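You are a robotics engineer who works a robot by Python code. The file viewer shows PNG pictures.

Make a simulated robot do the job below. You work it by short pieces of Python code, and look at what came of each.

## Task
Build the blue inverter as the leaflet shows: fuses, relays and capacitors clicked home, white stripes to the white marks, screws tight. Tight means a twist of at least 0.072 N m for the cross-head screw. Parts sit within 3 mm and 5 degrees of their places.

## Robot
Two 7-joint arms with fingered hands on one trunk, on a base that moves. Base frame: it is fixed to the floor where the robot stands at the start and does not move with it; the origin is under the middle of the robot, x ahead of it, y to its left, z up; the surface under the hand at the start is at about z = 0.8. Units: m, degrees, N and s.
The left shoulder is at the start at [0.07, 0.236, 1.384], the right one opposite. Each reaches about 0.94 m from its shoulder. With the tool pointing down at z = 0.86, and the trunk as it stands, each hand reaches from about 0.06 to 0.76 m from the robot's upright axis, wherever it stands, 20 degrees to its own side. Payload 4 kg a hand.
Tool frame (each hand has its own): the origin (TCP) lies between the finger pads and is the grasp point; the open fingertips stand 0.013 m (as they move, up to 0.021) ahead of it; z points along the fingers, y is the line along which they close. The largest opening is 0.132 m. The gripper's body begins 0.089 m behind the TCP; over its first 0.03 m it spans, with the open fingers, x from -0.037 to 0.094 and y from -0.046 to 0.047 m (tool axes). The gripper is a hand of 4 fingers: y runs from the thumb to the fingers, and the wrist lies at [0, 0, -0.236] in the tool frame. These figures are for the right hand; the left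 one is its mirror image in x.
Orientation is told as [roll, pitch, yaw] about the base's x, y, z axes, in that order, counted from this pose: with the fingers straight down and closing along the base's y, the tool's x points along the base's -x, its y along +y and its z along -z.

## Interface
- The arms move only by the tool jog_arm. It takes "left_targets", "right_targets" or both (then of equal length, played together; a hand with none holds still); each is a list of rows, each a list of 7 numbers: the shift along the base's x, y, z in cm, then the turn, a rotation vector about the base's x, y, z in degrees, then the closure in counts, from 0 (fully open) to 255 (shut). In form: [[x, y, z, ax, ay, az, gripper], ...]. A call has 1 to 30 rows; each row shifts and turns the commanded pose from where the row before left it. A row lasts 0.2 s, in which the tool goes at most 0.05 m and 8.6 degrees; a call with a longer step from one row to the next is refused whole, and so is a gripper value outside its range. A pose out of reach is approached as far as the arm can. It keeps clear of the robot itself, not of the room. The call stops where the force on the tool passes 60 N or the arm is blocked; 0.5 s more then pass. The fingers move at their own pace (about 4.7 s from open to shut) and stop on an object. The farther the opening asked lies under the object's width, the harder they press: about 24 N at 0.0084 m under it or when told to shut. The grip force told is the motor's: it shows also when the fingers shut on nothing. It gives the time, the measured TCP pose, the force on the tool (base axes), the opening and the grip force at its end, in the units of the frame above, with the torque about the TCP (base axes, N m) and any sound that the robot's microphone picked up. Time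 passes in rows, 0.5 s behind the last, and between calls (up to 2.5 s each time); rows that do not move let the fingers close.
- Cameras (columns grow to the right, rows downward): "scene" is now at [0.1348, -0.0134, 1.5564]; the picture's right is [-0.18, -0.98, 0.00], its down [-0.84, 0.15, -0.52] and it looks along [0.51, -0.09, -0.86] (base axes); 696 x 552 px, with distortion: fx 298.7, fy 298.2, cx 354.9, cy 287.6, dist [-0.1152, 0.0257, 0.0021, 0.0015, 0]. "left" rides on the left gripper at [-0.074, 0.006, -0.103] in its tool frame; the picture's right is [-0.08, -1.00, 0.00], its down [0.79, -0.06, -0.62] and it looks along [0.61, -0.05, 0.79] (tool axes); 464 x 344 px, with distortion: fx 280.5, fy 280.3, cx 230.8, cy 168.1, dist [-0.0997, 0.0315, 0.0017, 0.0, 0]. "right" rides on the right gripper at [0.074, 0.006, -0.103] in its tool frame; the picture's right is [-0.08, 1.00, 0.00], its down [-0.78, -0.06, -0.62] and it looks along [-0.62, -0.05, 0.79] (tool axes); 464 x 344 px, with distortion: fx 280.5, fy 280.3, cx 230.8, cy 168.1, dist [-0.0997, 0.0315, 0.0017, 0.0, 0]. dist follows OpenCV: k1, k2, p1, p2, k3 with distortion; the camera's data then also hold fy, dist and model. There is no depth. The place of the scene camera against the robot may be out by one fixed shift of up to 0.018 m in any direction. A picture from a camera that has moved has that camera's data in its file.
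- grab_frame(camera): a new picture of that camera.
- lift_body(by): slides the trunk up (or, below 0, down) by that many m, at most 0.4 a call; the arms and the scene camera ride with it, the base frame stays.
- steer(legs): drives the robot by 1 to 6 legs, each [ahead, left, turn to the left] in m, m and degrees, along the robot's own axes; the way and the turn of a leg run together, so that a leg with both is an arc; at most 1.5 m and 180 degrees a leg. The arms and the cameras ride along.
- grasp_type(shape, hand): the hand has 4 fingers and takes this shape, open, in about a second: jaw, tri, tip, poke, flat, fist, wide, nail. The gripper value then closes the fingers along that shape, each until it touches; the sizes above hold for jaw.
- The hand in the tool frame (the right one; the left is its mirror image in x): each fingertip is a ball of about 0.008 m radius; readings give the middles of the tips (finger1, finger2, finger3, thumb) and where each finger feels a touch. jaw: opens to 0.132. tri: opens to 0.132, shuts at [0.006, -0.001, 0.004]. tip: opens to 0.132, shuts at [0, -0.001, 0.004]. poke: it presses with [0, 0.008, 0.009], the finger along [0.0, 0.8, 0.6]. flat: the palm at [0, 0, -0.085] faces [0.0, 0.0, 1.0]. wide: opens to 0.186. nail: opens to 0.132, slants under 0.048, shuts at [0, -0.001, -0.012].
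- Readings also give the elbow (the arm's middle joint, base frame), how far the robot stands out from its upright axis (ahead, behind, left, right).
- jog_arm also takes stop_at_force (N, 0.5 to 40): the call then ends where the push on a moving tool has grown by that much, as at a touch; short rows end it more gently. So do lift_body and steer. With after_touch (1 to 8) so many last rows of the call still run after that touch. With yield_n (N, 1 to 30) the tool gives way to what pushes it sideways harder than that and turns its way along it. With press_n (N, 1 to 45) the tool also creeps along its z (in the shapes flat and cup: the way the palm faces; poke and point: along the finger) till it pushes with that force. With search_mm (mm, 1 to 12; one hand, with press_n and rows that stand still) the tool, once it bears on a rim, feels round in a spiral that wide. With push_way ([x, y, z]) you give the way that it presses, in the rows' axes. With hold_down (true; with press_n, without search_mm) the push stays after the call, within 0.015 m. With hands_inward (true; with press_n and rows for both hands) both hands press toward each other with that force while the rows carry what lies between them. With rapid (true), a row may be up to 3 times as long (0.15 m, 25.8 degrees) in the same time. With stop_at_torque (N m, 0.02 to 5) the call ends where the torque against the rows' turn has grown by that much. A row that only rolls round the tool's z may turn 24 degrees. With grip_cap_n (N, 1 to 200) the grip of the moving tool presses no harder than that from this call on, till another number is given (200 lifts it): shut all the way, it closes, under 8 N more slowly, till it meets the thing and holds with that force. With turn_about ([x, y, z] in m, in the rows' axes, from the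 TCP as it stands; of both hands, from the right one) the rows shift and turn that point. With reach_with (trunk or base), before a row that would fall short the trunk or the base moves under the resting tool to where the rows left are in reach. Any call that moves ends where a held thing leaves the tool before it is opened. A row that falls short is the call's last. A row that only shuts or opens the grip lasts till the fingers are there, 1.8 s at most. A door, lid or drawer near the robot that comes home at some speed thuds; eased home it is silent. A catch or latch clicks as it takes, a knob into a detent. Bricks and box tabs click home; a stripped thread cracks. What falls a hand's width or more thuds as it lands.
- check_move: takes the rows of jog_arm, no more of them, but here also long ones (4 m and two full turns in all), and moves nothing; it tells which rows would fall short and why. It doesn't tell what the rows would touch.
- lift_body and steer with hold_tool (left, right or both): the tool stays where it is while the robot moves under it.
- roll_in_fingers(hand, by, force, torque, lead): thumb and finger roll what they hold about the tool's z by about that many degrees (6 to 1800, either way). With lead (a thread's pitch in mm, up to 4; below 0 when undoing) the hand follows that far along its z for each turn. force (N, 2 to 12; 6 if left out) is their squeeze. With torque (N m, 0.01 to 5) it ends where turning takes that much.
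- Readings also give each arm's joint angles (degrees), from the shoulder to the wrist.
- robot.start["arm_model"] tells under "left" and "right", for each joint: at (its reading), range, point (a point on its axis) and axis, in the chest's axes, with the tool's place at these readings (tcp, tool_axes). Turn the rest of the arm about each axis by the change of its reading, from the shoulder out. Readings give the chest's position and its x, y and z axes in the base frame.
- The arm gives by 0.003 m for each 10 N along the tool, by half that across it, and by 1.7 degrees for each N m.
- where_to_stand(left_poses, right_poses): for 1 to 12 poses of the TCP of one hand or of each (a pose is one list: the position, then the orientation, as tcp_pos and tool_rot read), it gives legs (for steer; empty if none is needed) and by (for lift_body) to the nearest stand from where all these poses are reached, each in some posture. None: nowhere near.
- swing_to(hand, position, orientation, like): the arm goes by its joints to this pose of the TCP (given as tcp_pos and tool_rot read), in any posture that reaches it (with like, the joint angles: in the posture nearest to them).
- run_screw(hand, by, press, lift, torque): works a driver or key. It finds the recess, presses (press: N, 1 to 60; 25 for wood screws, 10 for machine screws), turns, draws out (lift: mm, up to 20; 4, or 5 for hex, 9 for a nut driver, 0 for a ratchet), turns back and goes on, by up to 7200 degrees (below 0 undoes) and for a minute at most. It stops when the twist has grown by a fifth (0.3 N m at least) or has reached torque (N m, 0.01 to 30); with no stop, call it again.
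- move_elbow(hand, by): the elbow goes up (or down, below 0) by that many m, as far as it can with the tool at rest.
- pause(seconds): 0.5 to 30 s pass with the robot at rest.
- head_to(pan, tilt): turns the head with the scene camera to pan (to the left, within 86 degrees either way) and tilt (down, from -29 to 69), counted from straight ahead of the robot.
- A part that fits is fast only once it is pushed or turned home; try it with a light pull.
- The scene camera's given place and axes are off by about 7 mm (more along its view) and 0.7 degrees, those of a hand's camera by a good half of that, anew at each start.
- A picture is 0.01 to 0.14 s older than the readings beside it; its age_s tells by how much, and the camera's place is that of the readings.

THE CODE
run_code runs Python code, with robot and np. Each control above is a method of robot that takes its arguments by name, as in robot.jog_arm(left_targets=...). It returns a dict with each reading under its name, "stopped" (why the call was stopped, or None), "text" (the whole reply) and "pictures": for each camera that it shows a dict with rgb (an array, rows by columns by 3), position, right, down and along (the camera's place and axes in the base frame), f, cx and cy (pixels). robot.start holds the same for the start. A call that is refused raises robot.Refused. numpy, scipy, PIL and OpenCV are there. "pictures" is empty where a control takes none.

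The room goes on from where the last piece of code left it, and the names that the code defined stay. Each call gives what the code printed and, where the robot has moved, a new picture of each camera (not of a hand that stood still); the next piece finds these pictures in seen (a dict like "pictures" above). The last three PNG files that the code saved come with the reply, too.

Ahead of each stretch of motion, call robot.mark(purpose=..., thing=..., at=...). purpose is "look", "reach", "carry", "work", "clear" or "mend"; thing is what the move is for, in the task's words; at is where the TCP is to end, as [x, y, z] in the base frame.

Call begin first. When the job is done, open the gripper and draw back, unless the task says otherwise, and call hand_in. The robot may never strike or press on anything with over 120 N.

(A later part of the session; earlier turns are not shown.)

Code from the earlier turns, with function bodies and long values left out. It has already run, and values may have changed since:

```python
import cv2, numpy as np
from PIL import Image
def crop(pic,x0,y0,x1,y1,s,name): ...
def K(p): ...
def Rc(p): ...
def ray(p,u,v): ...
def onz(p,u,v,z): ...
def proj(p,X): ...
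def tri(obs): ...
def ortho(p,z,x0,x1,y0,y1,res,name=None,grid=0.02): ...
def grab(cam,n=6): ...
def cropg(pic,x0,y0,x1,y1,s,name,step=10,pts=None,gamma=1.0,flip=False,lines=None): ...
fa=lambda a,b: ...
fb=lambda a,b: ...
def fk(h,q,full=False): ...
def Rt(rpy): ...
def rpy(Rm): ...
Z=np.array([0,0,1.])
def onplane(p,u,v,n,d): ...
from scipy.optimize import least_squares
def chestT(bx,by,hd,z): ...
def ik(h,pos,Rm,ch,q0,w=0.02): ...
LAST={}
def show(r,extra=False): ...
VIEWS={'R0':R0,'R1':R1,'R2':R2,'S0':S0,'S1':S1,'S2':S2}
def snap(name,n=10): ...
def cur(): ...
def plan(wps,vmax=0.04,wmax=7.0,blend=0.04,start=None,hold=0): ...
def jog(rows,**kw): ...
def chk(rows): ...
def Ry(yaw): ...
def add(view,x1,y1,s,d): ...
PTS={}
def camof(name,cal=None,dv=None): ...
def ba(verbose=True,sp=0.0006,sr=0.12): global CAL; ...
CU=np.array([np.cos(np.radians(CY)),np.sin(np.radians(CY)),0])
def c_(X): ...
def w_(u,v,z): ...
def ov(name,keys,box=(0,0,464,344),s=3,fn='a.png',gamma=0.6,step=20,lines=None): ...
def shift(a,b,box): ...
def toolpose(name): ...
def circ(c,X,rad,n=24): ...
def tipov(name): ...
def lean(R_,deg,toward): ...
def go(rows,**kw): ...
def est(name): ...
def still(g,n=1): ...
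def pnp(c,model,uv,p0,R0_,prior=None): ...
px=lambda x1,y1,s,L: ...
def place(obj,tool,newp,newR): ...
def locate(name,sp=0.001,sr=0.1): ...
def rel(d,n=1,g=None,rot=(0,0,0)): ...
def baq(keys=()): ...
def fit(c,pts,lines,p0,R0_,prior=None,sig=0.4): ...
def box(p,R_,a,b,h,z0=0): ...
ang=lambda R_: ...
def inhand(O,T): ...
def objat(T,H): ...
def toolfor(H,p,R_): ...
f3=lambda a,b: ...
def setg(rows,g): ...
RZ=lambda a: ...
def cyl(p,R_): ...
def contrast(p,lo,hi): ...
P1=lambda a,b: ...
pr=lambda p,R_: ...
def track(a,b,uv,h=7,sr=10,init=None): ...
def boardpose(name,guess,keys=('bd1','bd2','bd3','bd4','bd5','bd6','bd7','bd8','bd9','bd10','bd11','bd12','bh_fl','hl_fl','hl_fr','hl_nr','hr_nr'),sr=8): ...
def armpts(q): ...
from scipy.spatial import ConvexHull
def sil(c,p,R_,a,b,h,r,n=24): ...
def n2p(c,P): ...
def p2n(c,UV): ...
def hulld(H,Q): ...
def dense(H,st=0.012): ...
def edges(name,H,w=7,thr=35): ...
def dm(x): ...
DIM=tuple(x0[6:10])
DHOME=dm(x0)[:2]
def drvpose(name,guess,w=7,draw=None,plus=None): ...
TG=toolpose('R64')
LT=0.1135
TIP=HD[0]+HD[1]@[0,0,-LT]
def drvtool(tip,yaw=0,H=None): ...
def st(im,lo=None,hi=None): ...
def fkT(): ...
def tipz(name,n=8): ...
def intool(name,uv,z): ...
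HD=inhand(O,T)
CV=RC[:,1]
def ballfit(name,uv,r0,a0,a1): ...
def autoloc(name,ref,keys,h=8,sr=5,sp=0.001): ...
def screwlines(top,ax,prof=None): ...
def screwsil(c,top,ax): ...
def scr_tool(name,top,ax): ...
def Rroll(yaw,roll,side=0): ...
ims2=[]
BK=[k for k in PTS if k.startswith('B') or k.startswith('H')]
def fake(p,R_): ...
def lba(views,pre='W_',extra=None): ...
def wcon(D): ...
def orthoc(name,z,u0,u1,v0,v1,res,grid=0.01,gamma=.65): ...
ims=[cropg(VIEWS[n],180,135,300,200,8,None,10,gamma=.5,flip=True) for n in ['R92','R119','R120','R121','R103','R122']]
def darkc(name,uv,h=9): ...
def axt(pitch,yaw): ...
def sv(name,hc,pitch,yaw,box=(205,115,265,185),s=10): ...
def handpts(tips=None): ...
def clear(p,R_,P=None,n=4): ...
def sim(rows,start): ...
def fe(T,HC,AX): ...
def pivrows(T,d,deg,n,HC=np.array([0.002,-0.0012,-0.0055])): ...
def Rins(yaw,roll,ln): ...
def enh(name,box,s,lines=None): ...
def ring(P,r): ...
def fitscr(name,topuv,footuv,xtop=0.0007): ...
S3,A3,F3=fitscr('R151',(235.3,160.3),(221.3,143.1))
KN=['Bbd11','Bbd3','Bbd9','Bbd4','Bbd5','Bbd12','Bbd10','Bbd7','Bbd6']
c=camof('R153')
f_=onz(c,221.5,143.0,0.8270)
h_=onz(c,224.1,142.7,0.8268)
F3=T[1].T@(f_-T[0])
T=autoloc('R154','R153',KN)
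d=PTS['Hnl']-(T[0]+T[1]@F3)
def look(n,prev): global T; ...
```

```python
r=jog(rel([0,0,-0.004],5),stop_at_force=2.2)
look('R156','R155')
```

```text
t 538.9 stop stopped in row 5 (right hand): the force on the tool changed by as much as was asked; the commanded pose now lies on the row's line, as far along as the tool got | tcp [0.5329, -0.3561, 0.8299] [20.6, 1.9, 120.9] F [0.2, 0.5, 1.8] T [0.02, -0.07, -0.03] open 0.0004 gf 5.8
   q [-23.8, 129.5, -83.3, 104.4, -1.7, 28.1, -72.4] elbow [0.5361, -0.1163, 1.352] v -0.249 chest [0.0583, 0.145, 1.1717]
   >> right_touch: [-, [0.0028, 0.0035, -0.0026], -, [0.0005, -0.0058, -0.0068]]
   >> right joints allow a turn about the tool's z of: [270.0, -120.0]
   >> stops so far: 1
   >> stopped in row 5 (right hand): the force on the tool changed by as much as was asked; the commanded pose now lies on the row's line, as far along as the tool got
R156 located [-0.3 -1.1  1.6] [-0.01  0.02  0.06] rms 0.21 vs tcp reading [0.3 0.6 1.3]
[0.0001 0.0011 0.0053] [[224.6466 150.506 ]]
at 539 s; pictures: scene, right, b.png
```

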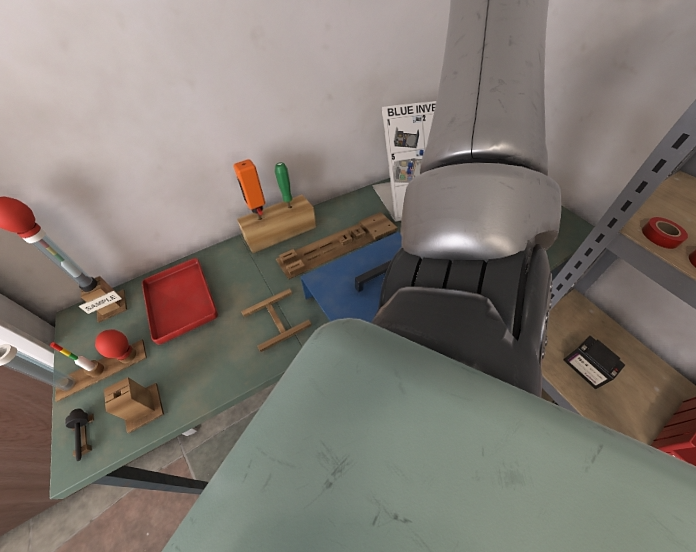

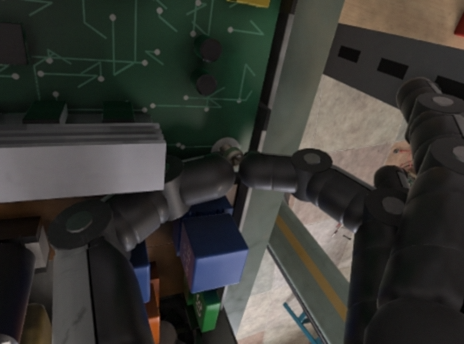

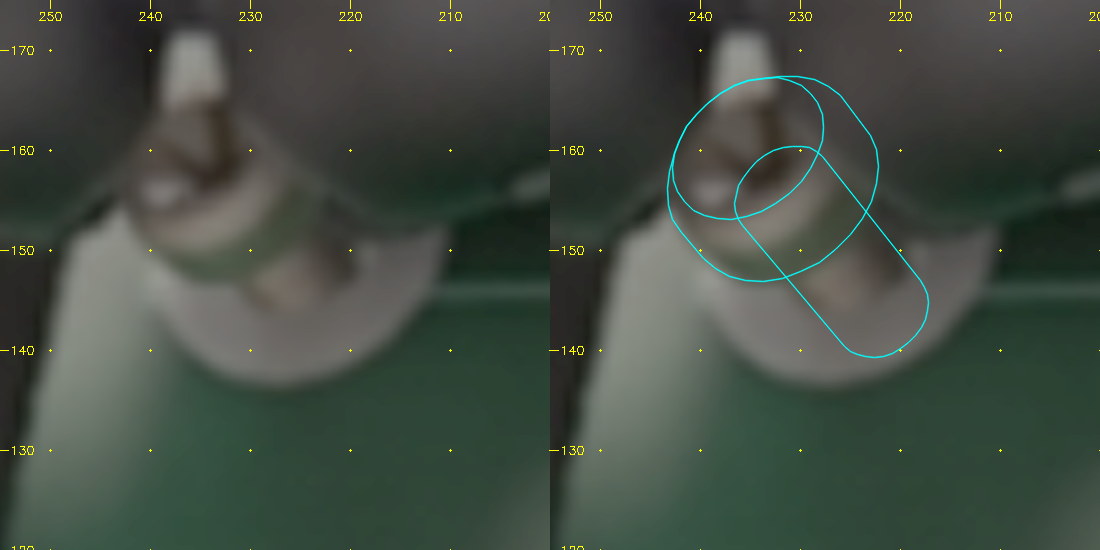

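```python
robot.mark(purpose='clear',thing='third screw in the near left hole',at=[float(x) for x in PTS['Hnl']+[0.01,0,0.05]])
r=jog(rel(0.0006*CV+[0,0,0.0008],1)+still(231,1))
if not r['stopped']:
    r=jog(rel(0.0012*CU+[0,0,0.006],4)+rel(0.006*CU+0.001*CV+[0,0,0.04],6),stop_at_force=4)
snap('R157'); ov('R157',['Hnl'],(100,0,380,200),5,fn='a.png')
print(TG,HD,TIP,LT,DIM,DHOME)
```

```text
t 540.6 stop None | tcp [0.5322, -0.357, 0.8309] [20.6, 1.9, 120.8] F [-0.5, -1.6, 4.3] T [0.04, -0.05, -0.04] open 0.0142 gf 0.2
   q [-23.8, 129.8, -83.5, 104.7, -1.7, 28.1, -72.4] elbow [0.5351, -0.121, 1.3511] v -0.253 chest [0.058, 0.1448, 1.1717]
   >> right_touch: [-, -, -, [-0.006, -0.0245, -0.0081]]
   >> right joints allow a turn about the tool's z of: [270.0, -120.0]
   >> stops so far: 1
t 543.6 stop None | tcp [0.5371, -0.3525, 0.8781] [20.7, 1.9, 120.8] F [0.0, -0.8, -0.1] T [0.01, -0.01, -0.04] open 0.0132 gf 0.0
   q [-22.6, 136.0, -85.5, 106.2, -1.0, 32.9, -73.3] elbow [0.5212, -0.0978, 1.3808] v -0.227 chest [0.0584, 0.1449, 1.1717]
   >> right joints allow a turn about the tool's z of: [270.0, -120.0]
   >> stops so far: 1
(array([0.8304, 0.2064, 0.9608]), array([[-0.9655, -0.2602,  0.0069],
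       [-0.2602,  0.9655,  0.0041],
       [-0.0078,  0.0022, -1.    ]])) (array([-0.0007, -0.    ,  0.0414]), array([[-1.    , -0.0028,  0.004 ],
       [-0.0028,  0.9999,  0.0112],
       [-0.004 ,  0.0111, -0.9999]])) [-0.0002 -0.0006  0.1554] 0.1135 (np.float64(0.020851352033576052), np.float64(0.020678972299061436), np.float64(0.10732796190739866), np.float64(0.005754326612233948)) (array([0.8304, 0.2054, 0.9199]), array([[ 0.9674, -0.2529, -0.0089],
       [ 0.2529,  0.9675, -0.0053],
       [ 0.01  ,  0.0029,  0.9999]]))
at 544 s; pictures: scene, right, a.png
```

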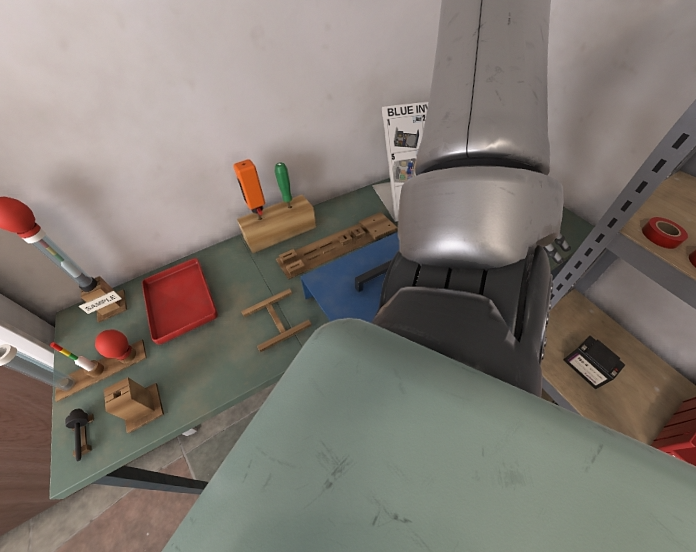

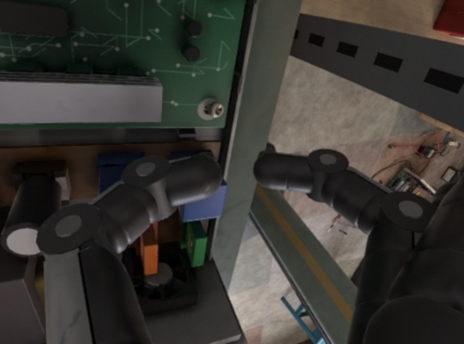

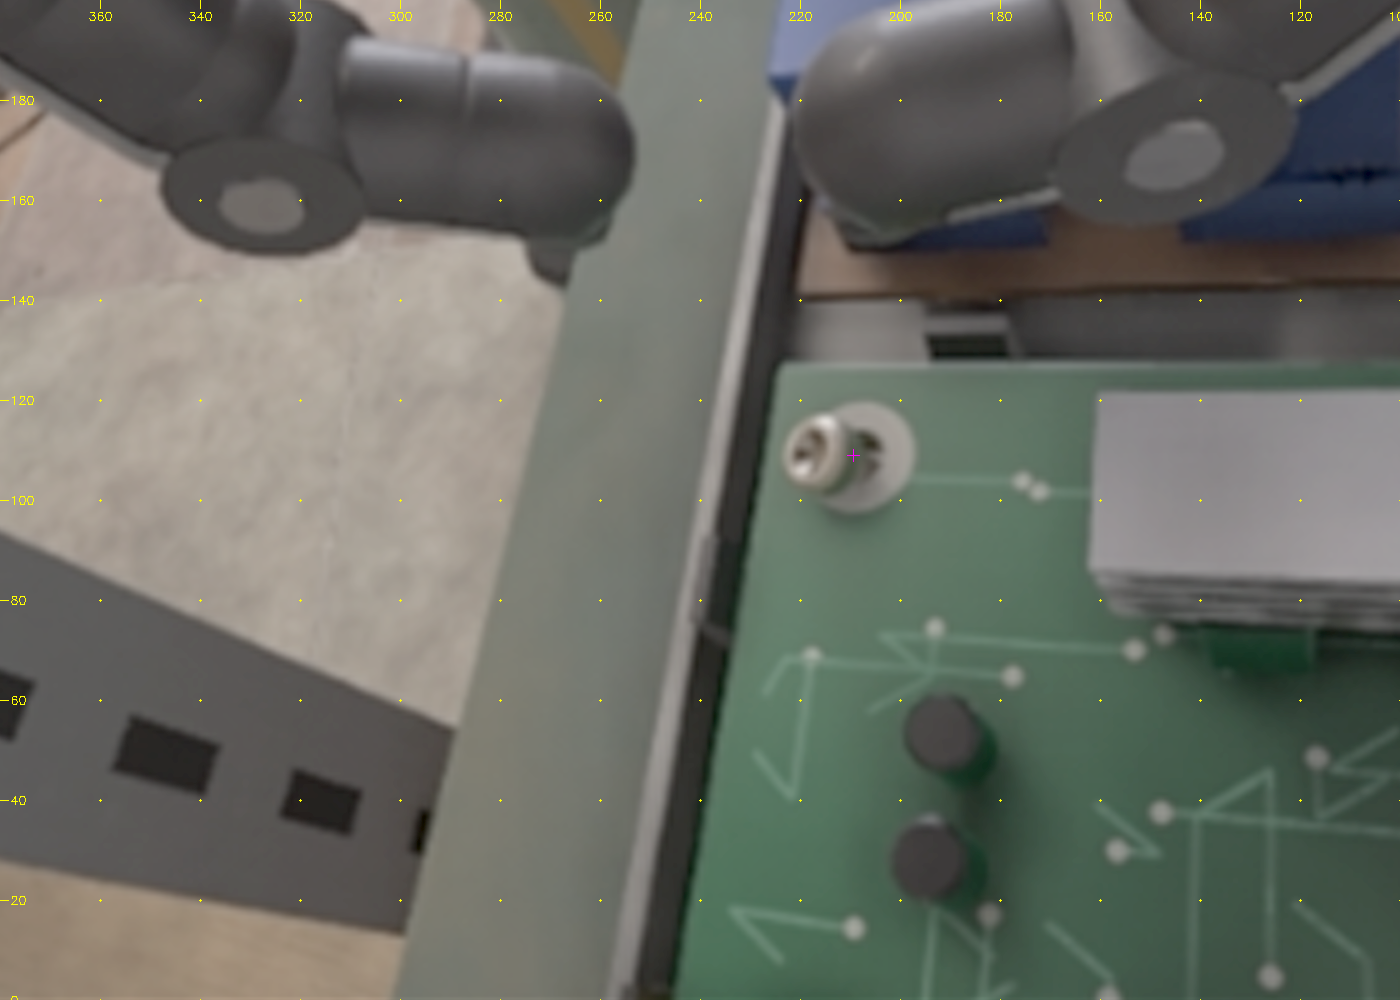

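```python
T=autoloc('R157','R150',KN+['Bbd1','Bhl_nl']); c=camof('R157')
for z in [0.8329,0.834,0.835,0.836,0.838]: print(z,np.round(c_(onz(c,380-811/5,200-451/5,z))-c_(PTS['Hnl']),4))
T=autoloc('R130','R124',['Hnl','Bq3','Bq4','Bq5','Bhl_nl'])
ims=[cropg(VIEWS['R157'],190,90,230,130,12,None,10,gamma=.6,flip=True,lines=l) for l in [None,screwsil(c,PTS['Hnl']+[0,0,0.0062],-Z),screwsil(c,PTS['Hnl']+[0,0,0.0085],-Z)]]
c2=camof('R130'); c3=camof('R127')
ims2=[cropg(VIEWS['R130'],140,20,180,60,12,None,10,gamma=.6,flip=True,lines=l) for l in [None,screwsil(c2,PTS['Hfr']+[0,0,0.0062],-Z)]]+[cropg(VIEWS['R127'],230,200,270,240,12,None,10,gamma=.6,flip=True,lines=screwsil(c3,PTS['Hfl']+[0,0,0.0062],-Z))]
Image.fromarray(np.vstack([np.hstack(ims),np.hstack(ims2)])).save('a.png')
```

```text
Traceback (most recent call last):
  File "code228", line 1, in <module>
    T=autoloc('R157','R150',KN+['Bbd1','Bhl_nl']); c=camof('R157')
  File "code151", line 7, in autoloc
    uv,q=track(ref,name,OBS[(ref,k)],h=h,sr=sr,init=proj(c,PTS[k])[0])
                        ~~~^^^^^^^^^
KeyError: ('R150', 'Bbd6')
at 544 s; pictures: none, as the robot has not moved
```

```python
T=autoloc('R157','R150',KN[:-1]+['Bbd1','Bhl_nl']); c=camof('R157')
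for z in [0.8329,0.834,0.835,0.836,0.838]: print(z,np.round(c_(onz(c,380-811/5,200-451/5,z))-c_(PTS['Hnl']),4))
T=autoloc('R130','R124',['Hnl','Bq3','Bq4','Bq5','Bhl_nl'])
ims=[cropg(VIEWS['R157'],190,90,230,130,12,None,10,gamma=.6,flip=True,lines=l) for l in [None,screwsil(c,PTS['Hnl']+[0,0,0.0062],-Z),screwsil(c,PTS['Hnl']+[0,0,0.0085],-Z)]]
c2=camof('R130'); c3=camof('R127')
ims2=[cropg(VIEWS['R130'],140,20,180,60,12,None,10,gamma=.6,flip=True,lines=l) for l in [None,screwsil(c2,PTS['Hfr']+[0,0,0.0062],-Z)]]+[cropg(VIEWS['R127'],230,200,270,240,12,None,10,gamma=.6,flip=True,lines=screwsil(c3,PTS['Hfl']+[0,0,0.0062],-Z))]
Image.fromarray(np.vstack([np.hstack(ims),np.hstack(ims2)])).save('a.png')
```

```text
R157 located [-0.6 -0.1  0.3] [-0.02  0.03  0.03] rms 0.19 vs tcp reading [1.6 0.6 1.1]
0.8329 [-0.0038 -0.0019  0.0063]
0.834 [-0.0033 -0.0023  0.0074]
0.835 [-0.0029 -0.0027  0.0084]
0.836 [-0.0026 -0.0031  0.0094]
0.838 [-0.0018 -0.0038  0.0114]
skip Hnl 0.85
R130 located [-0.1  1.   0.9] [0.07 0.   0.06] rms 0.51 vs tcp reading [0.3 0.4 0.3]
at 544 s; pictures: a.png
```

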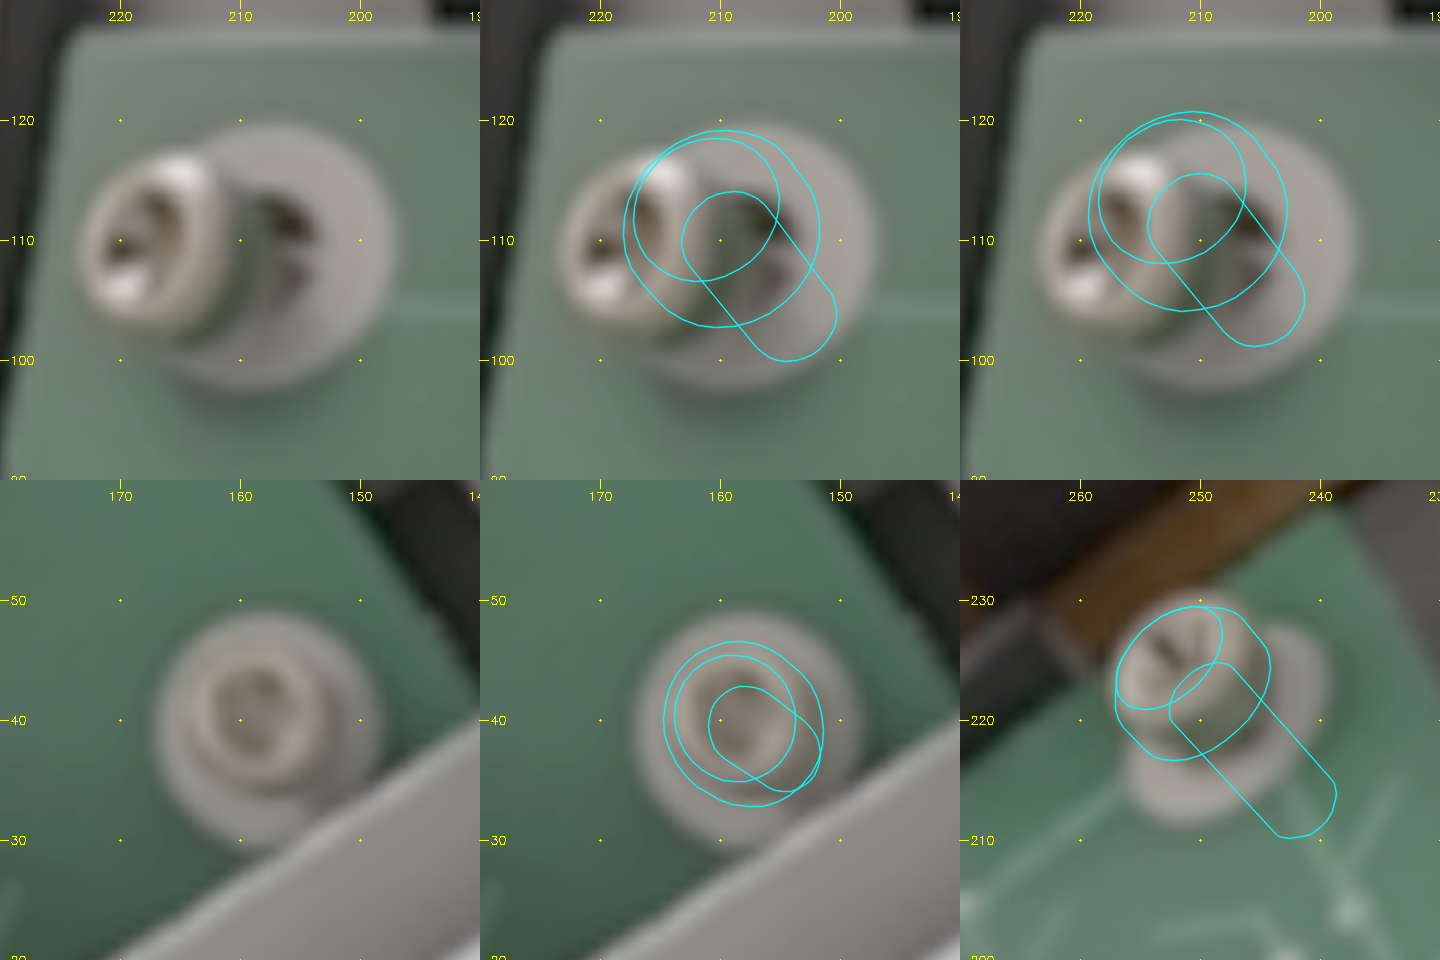

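```python
Pn=handpts(); print(LAST['right_fingertips'])
NAIL=np.array([0,0.0085,-0.003]); Ld=(-0.67*CU-0.74*CV)
for yaw in [121,127,133,139]:
  for roll in [4,8]:
    R_=Rroll(yaw,roll); yh=R_[:,1]*[1,1,0]; yh/=np.linalg.norm(yh)
    p0=PTS['Hnl']+Ld*0.004+yh*0.0062+[0,0,0.006]-R_@NAIL; p1=p0-Ld*0.0055-yh*0.0015
    f=lambda p:[(a,b,float(d)) for a,b,d in clear(p,R_,Pn,4)]
    print(yaw,roll,round(p0[2],4),f(p0),f(p1))
```

```text
[[0.0232, 0.102, -0.011], [-0.0002, 0.0143, -0.0115], [-0.0231, 0.1028, -0.0122], [0.0, -0.017, -0.0115]]
121 4 0.829 [('thm', 'hsl', 2.0), ('th', 'board', 3.0), ('th', 'hsl', 3.4), ('f1', 'post', 3.8)] [('th', 'board', 3.0), ('f2', 'board', 6.2), ('th', 'hsl', 6.3), ('thm', 'hsl', 6.5)]
121 8 0.8284 [('th', 'board', 1.2), ('thm', 'hsl', 2.3), ('th', 'hsl', 3.4), ('thm', 'board', 4.7)] [('th', 'board', 1.2), ('thm', 'board', 4.7), ('th', 'hsl', 6.4), ('f2', 'board', 6.5)]
127 4 0.829 [('f3', 'post', -3.3), ('th', 'board', 3.0), ('thm', 'hsl', 5.9), ('f2', 'board', 6.2)] [('f3', 'post', 2.7), ('th', 'board', 3.0), ('thm', 'relays', 5.2), ('f2', 'board', 6.2)]
127 8 0.8284 [('f3', 'post', -2.6), ('th', 'board', 1.2), ('thm', 'board', 4.7), ('thm', 'hsl', 6.2)] [('th', 'board', 1.2), ('thm', 'relays', 3.6), ('f3', 'post', 3.7), ('thp', 'relays', 5.2)]
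133 4 0.829 [('f3', 'post', -6.1), ('th', 'board', 3.0), ('thm', 'relays', 5.2), ('f2', 'board', 6.2)] [('f3', 'post', -1.1), ('thm', 'relays', 0.7), ('th', 'board', 3.0), ('f2', 'board', 6.2)]
133 8 0.8284 [('f3', 'post', -5.0), ('th', 'board', 1.2), ('thm', 'relays', 3.0), ('thp', 'relays', 4.6)] [('thm', 'relays', -1.0), ('f3', 'post', 0.1), ('th', 'board', 1.2), ('thp', 'relays', 1.9)]
139 4 0.829 [('f3', 'post', -2.9), ('thm', 'relays', 1.1), ('th', 'board', 3.0), ('f2', 'board', 6.2)] [('thm', 'relays', -3.2), ('f3', 'post', 2.0), ('th', 'relays', 2.6), ('th', 'board', 3.0)]
139 8 0.8284 [('f3', 'post', -1.8), ('thm', 'relays', -1.0), ('th', 'board', 1.2), ('thp', 'relays', 1.7)] [('thm', 'relays', -5.6), ('thp', 'relays', 0.4), ('th', 'board', 1.2), ('th', 'relays', 2.1)]
at 544 s; pictures: none, as the robot has not moved
```

```python
robot.mark(purpose='mend',thing='leaning third screw: set it upright in its hole',at=[float(x) for x in PTS['Hnl']+[0,0,0.004]])
T=toolpose('R157'); Rm_=Rroll(121,6); p=PTS['Hnl']-0.0012*CU-0.0025*CV+[0,0,0.0095]
rows=plan([(p+[0,0,0.02],Rm_,None),(p,Rm_,None)],vmax=0.008,wmax=3.5,blend=0.01,start=T); print([(clear(p_,R_,Pn,1)[0]) for p_,R_ in sim(rows,T)][::2])
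r=go(rows,stop_at_force=2.5)
snap('R158'); T=autoloc('R158','R152',KN,h=6,sr=5); ov('R158',BK,(100,0,380,200),5,fn='a.png')
cropg(VIEWS['R158'],195,120,275,185,14,'b.png',10,gamma=.6,flip=True)
```

```text
[('f1', 'post', np.float64(13.9)), ('f1', 'post', np.float64(8.9)), ('f1', 'post', np.float64(4.8)), ('thm', 'hsl', np.float64(2.1)), ('thm', 'hsl', np.float64(2.1))]
t 546.0 stop None | tcp [0.5373, -0.3583, 0.8331] [6.1, -0.2, 120.9] F [0.4, -0.2, 0.2] T [0.01, 0.01, 0.03] open 0.0132 gf 0.1
   q [-8.9, 129.7, -99.0, 104.7, 11.0, 26.7, -77.2] elbow [0.4944, -0.1583, 1.3692] v -0.279 chest [0.0581, 0.1446, 1.1717]
   >> right joints allow a turn about the tool's z of: [280.0, -110.0]
   >> stops so far: 1
skip Bbd3 0.88
skip Bbd7 0.84
R158 located [ 0.3 -0.6  0.8] [-0.01 -0.01  0.04] rms 0.15 vs tcp reading [0.6 0.6 2.3]
at 546 s; pictures: scene, right, a.png, b.png
```

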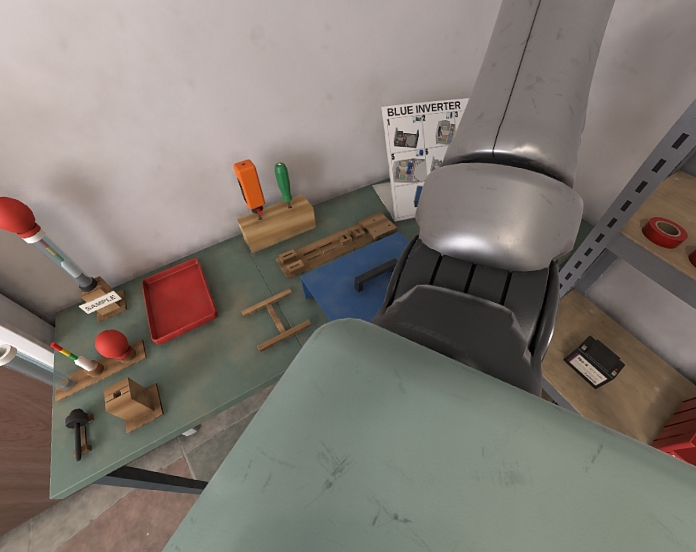

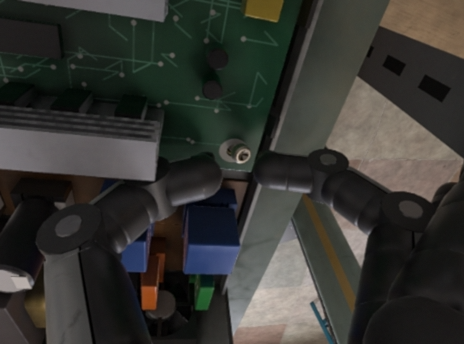

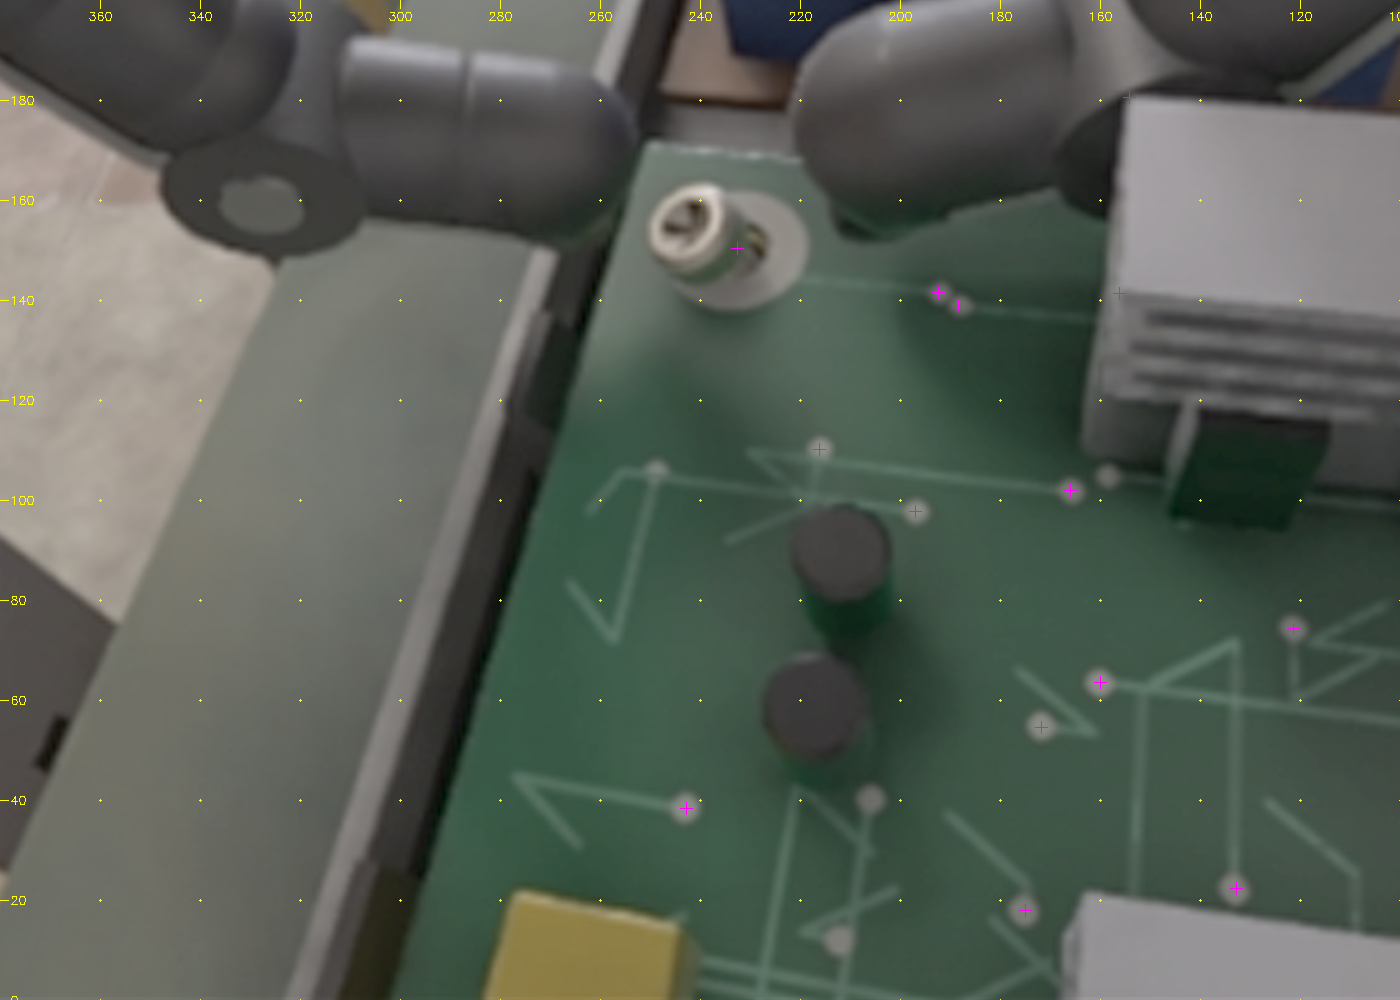

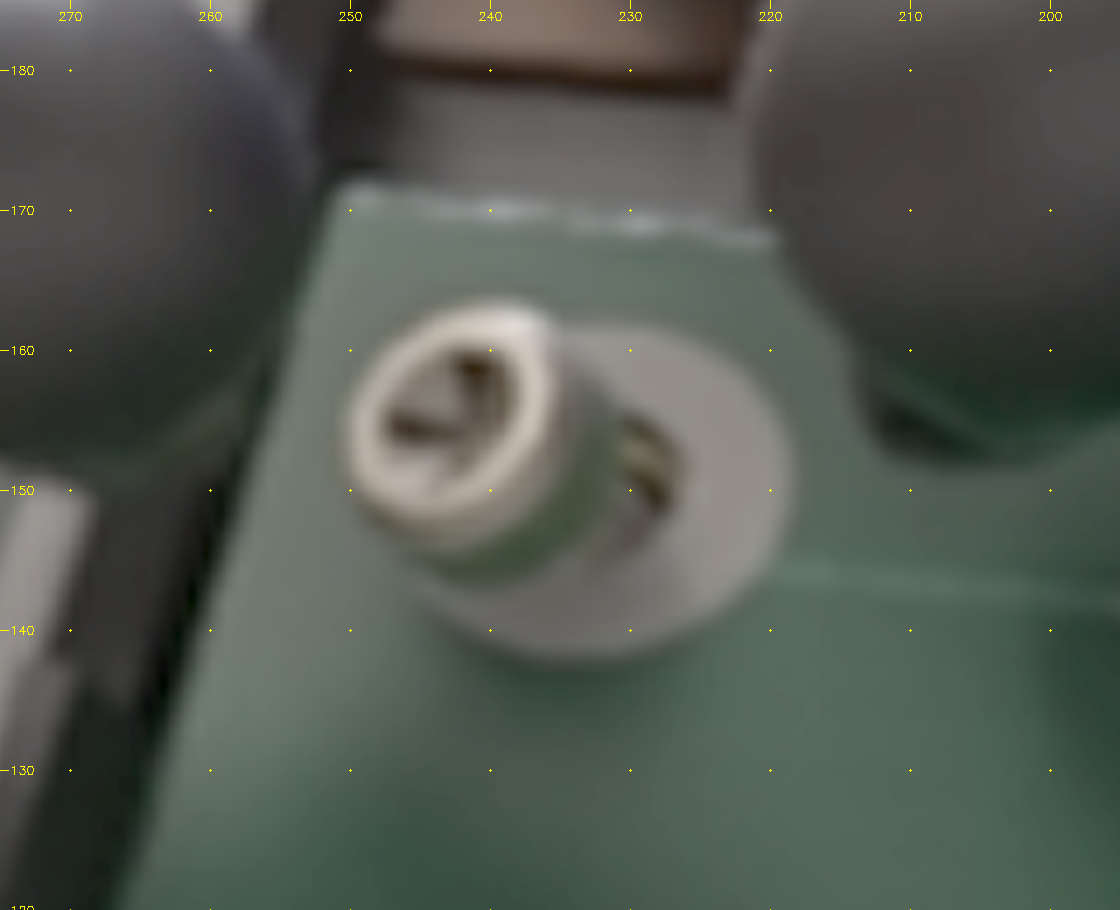

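```python
X,e=tri([(camof('R157'),230-140/12,130-233/12),(camof('R158'),275-449/14,185-413/14)]); print(np.round(c_(X)-c_(PTS['Hnl']),4),X[2],e,'in tool',np.round(T[1].T@(X-T[0]),4),'hole in tool',np.round(T[1].T@(PTS['Hnl']-T[0]),4),np.round(c_(T[0]),4))
hb=PTS['Hnl']+(X-PTS['Hnl'])*[1,1,0]*0.15; a=(hb-X)/np.linalg.norm(hb-X); print('tilt',np.degrees(np.arccos(-a[2])),'depth',0.0157-np.linalg.norm(hb-X))
Image.fromarray(np.hstack([cropg(VIEWS['R157'],190,90,230,130,14,None,10,gamma=.6,flip=True,lines=screwsil(camof('R157'),X,a)),cropg(VIEWS['R158'],215,130,255,170,14,None,10,gamma=.6,flip=True,lines=screwsil(camof('R158'),X,a))])).save('a.png')
print(clear(*T,Pn,6))
```

```text
[-0.0043 -0.0011  0.0054] 0.8319990818797177 [array([-0.3, -0.2]), array([0.4, 0.2])] in tool [-0.0025  0.0031  0.0038] hole in tool [-0.0024 -0.0019  0.0087] [ 0.4228 -0.4885  0.8354]
tilt 35.04021960441226 depth 0.00908543951196518
[('thm', 'hsl', np.float64(2.0)), ('th', 'hsl', np.float64(3.1)), ('f1', 'post', np.float64(4.9)), ('f3', 'post', np.float64(7.2)), ('th', 'board', np.float64(8.7)), ('thp', 'hsl', np.float64(10.7))]
at 546 s; pictures: a.png
```

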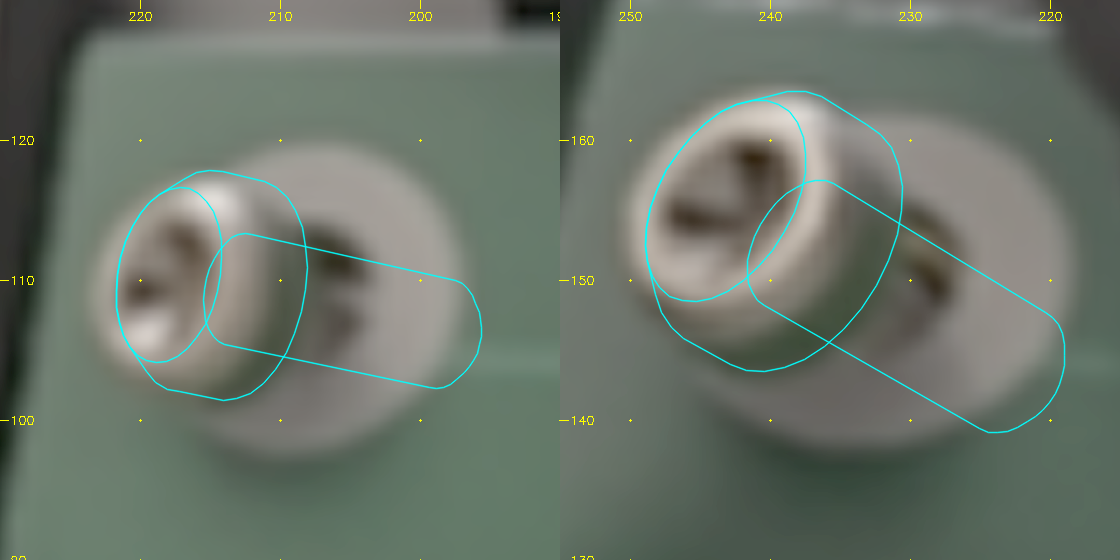

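```python
E1=np.array([(230-a/14,130-b/14) for a,b in [(91,295),(100,250),(130,205),(170,180),(205,175),(240,185),(100,335),(130,370),(170,393),(220,403),(260,385),(290,345),(303,290),(295,235)]])
E2=np.array([(255-a/14,170-b/14) for a,b in [(70,215),(80,170),(115,125),(160,100),(215,90),(255,103),(300,135),(335,190),(338,240),(315,300),(270,350),(215,372),(160,365),(110,320),(80,265)]])
def hd_(Pp,Q):
    h=ConvexHull(Pp); return (Q@h.equations[:,:2].T+h.equations[:,2]).max(1)
def mod(x):
    a=np.array([x[3],x[4],-1.]); return PTS['Hnl']+x[:3]*1e-3,a/np.linalg.norm(a)
pr=[(0,0.0035),(0.0004,0.0043),(0.0012,0.0047),(0.0037,0.0047)]
def f(x):
    top,a=mod(x); L=np.vstack(screwlines(top,a,pr)); hb=top+a*(top[2]-0.8268)/-a[2]
    return np.r_[hd_(proj(camof('R157'),L),E1)/.3,hd_(proj(camof('R158'),L),E2)/.3,(hb-PTS['Hnl'])[:2]/0.0008]
s=least_squares(f,[-3,-3,7,.3,.2]); top,a=mod(s.x); hb=top+a*(top[2]-0.8268)/-a[2]
print(np.round(c_(top-PTS['Hnl']),4),top[2],'tilt',np.degrees(np.arccos(-a[2])),c_(a),'at board',np.round(c_(hb-PTS['Hnl']),4),'rms',np.sqrt(np.mean(s.fun**2))*.3,np.sqrt(np.diag(np.linalg.inv(s.jac.T@s.jac))))
print('in tool',np.round(T[1].T@(top-T[0]),4))
Image.fromarray(np.hstack([cropg(VIEWS['R157'],190,90,230,130,14,None,10,gamma=.6,flip=True,lines=screwsil(camof('R157'),top,a)),cropg(VIEWS['R158'],215,130,255,170,14,None,10,gamma=.6,flip=True,lines=screwsil(camof('R158'),top,a))])).save('a.png')
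Image.fromarray(np.hstack([cropg(VIEWS['R150'],188,91,218,121,16,None,10,gamma=.45,flip=True),cropg(VIEWS['R124'],311,87,341,117,16,None,10,gamma=.45,flip=True),cropg(VIEWS['R113'],181,106,211,136,16,None,10,gamma=.45,flip=True)])).save('b.png')
```

```text
[-0.0041 -0.0017  0.0062] 0.8327964537815116 tilt 26.616836423127534 [ 0.3967  0.2081 -0.894 ] at board [-0.0014 -0.0004  0.0002] rms 0.3358431638840461 [0.134  0.1489 0.2739 0.0344 0.0442]
in tool [-0.0018  0.0031  0.003 ]
at 546 s; pictures: a.png, b.png
```

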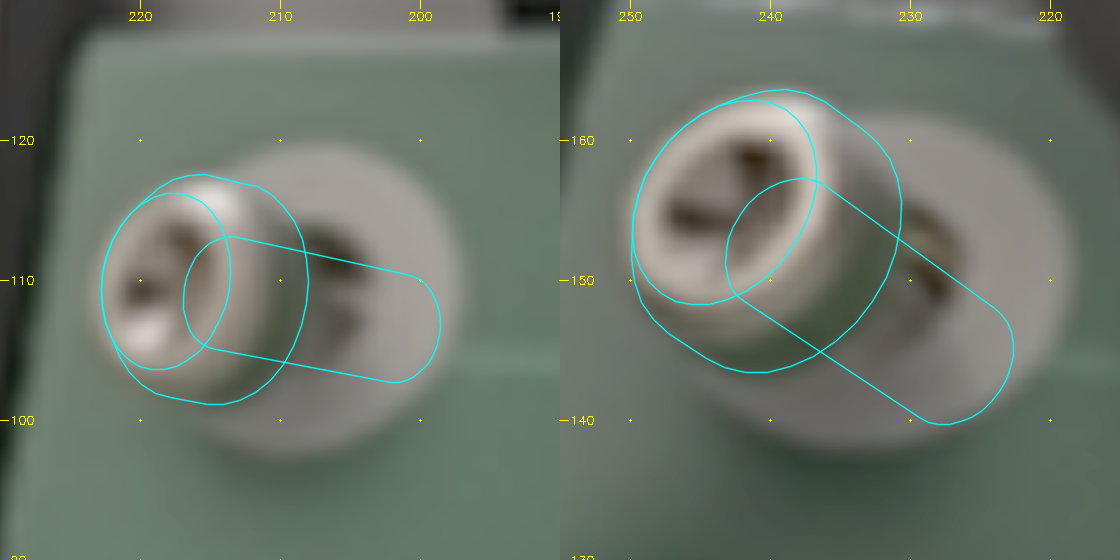

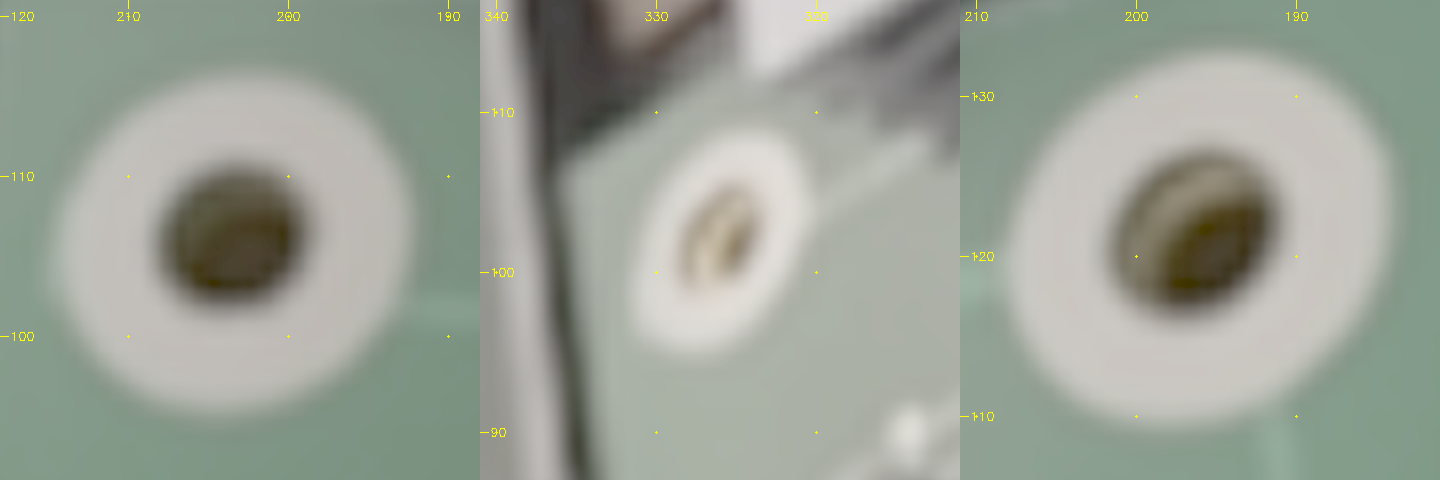

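```python
Rm_=Rroll(121,1.5); p=PTS['Hnl']+(top-PTS['Hnl'])@Rm_[:,0]*Rm_[:,0]*0.5-Rm_@np.array([0,-0.0014,-0.0027]); print(np.round(c_(p),4),clear(p,Rm_,Pn,6))
rows=plan([(p+[0,0,0.0075],Rm_,219)],vmax=0.003,wmax=2,start=T)+rel([0,0,-0.0045],4,g=219)+rel([0,0,-0.003],4,g=219)
r=go(rows,stop_at_force=2.2)
snap('R159'); T=autoloc('R159','R158',['Bbd11','Bbd9','Bbd4','Bbd5','Bbd12','Bbd10','Bbd6'],h=6,sr=5)
print('in tool',np.round(T[1].T@(top-T[0]),4),'hole in tool',np.round(T[1].T@(PTS['Hnl']-T[0]),4))
cropg(VIEWS['R159'],195,130,275,195,14,'b.png',10,gamma=.6,flip=True)
```

```text
[ 0.4217 -0.4865  0.8239] [('th', 'board', np.float64(-1.3)), ('f2', 'board', np.float64(0.9)), ('f1', 'post', np.float64(2.5)), ('thm', 'hsl', np.float64(3.6)), ('thm', 'board', np.float64(4.4)), ('th', 'base', np.float64(4.5))]
t 549.4 stop stopped in row 13 (right hand): the force on the tool changed by as much as was asked; the commanded pose now lies on the row's line, as far along as the tool got | tcp [0.5357, -0.3576, 0.8221] [1.7, 0.0, 121.1] F [1.7, 0.3, 1.4] T [0.02, 0.04, 0.08] open 0.0166 gf 0.1
   q [-5.0, 128.4, -103.6, 105.2, 15.3, 24.0, -78.5] elbow [0.4874, -0.1745, 1.3653] v -0.292 chest [0.0581, 0.1446, 1.1717]
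   >> right_touch: [[0.0178, 0.1109, -0.0097], -, -, [-0.0006, -0.0186, -0.0031]]
   >> right joints allow a turn about the tool's z of: [280.0, -110.0]
   >> stops so far: 1
   >> stopped in row 13 (right hand): the force on the tool changed by as much as was asked; the commanded pose now lies on the row's line, as far along as the tool got
R159 located [0.8 0.  1.3] [ 0.01 -0.02  0.05] rms 0.20 vs tcp reading [0.  1.7 1.9]
in tool [ 0.0009  0.0027 -0.0087] hole in tool [ 0.0003 -0.0019 -0.0026]
at 549 s; pictures: scene, right, b.png
```

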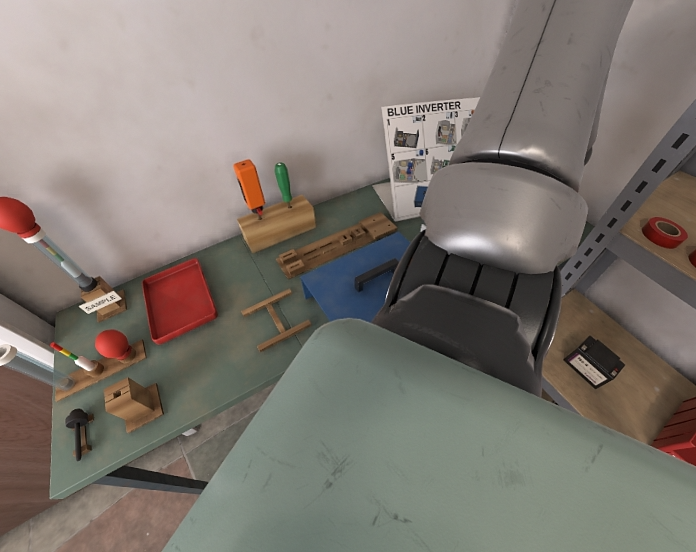

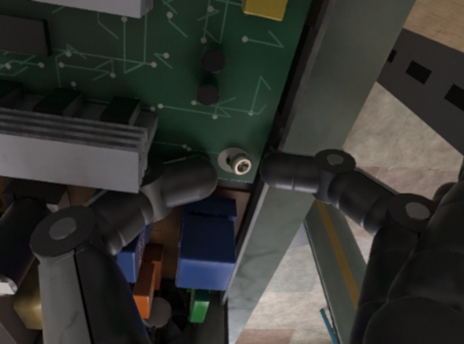

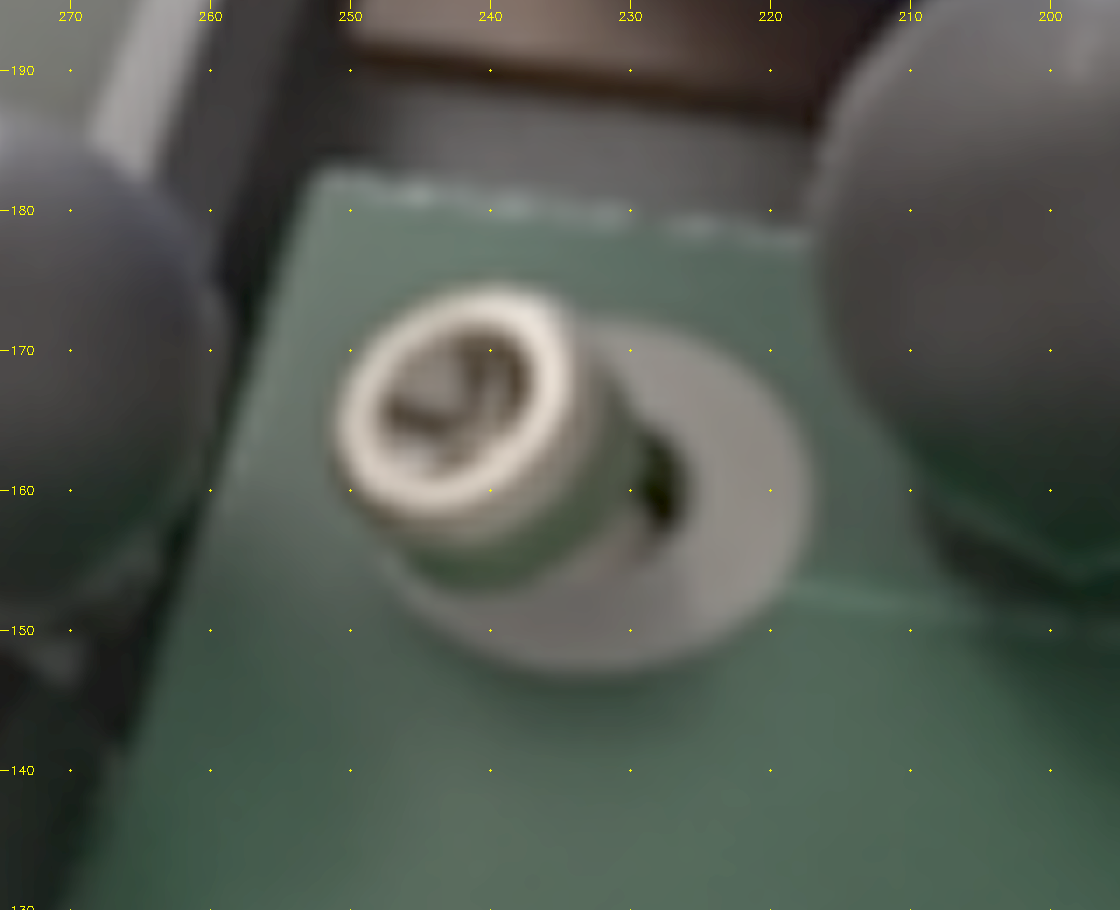

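```python
r=jog(rel(0.0004*CU,1,g=232)+still(243,1),grip_cap_n=2)
snap('R160'); T=autoloc('R160','R159',['Bbd11','Bbd9','Bbd4','Bbd5','Bbd12','Bbd10','Bbd6'],h=6,sr=5)
print('hole in tool',np.round(T[1].T@(PTS['Hnl']-T[0]),4))
Image.fromarray(np.hstack([cropg(VIEWS['R160'],205,135,265,190,12,None,10,gamma=.6,flip=True,lines=l) for l in [None,screwsil(camof('R160'),PTS['Hnl']+[0,0,0.0062],-Z)]])).save('b.png')
```

```text
t 551.5 stop None | tcp [0.5362, -0.3571, 0.8216] [1.7, 0.0, 121.0] F [0.0, -0.6, 0.5] T [-0.02, 0.02, 0.01] open 0.0088 gf 2.0
   q [-5.0, 128.3, -103.5, 105.2, 15.2, 24.0, -78.4] elbow [0.4874, -0.1745, 1.3653] v -0.292 chest [0.058, 0.1446, 1.1717]
   >> right_touch: [-, -, -, [0.0004, -0.0127, -0.0044]]
   >> right joints allow a turn about the tool's z of: [280.0, -110.0]
   >> stops so far: 1
R160 located [0.9 0.1 1.3] [ 0.01 -0.02  0.05] rms 0.21 vs tcp reading [0.  1.7 1.9]
hole in tool [ 0.0004 -0.0012 -0.0031]
at 552 s; pictures: scene, right, b.png
```

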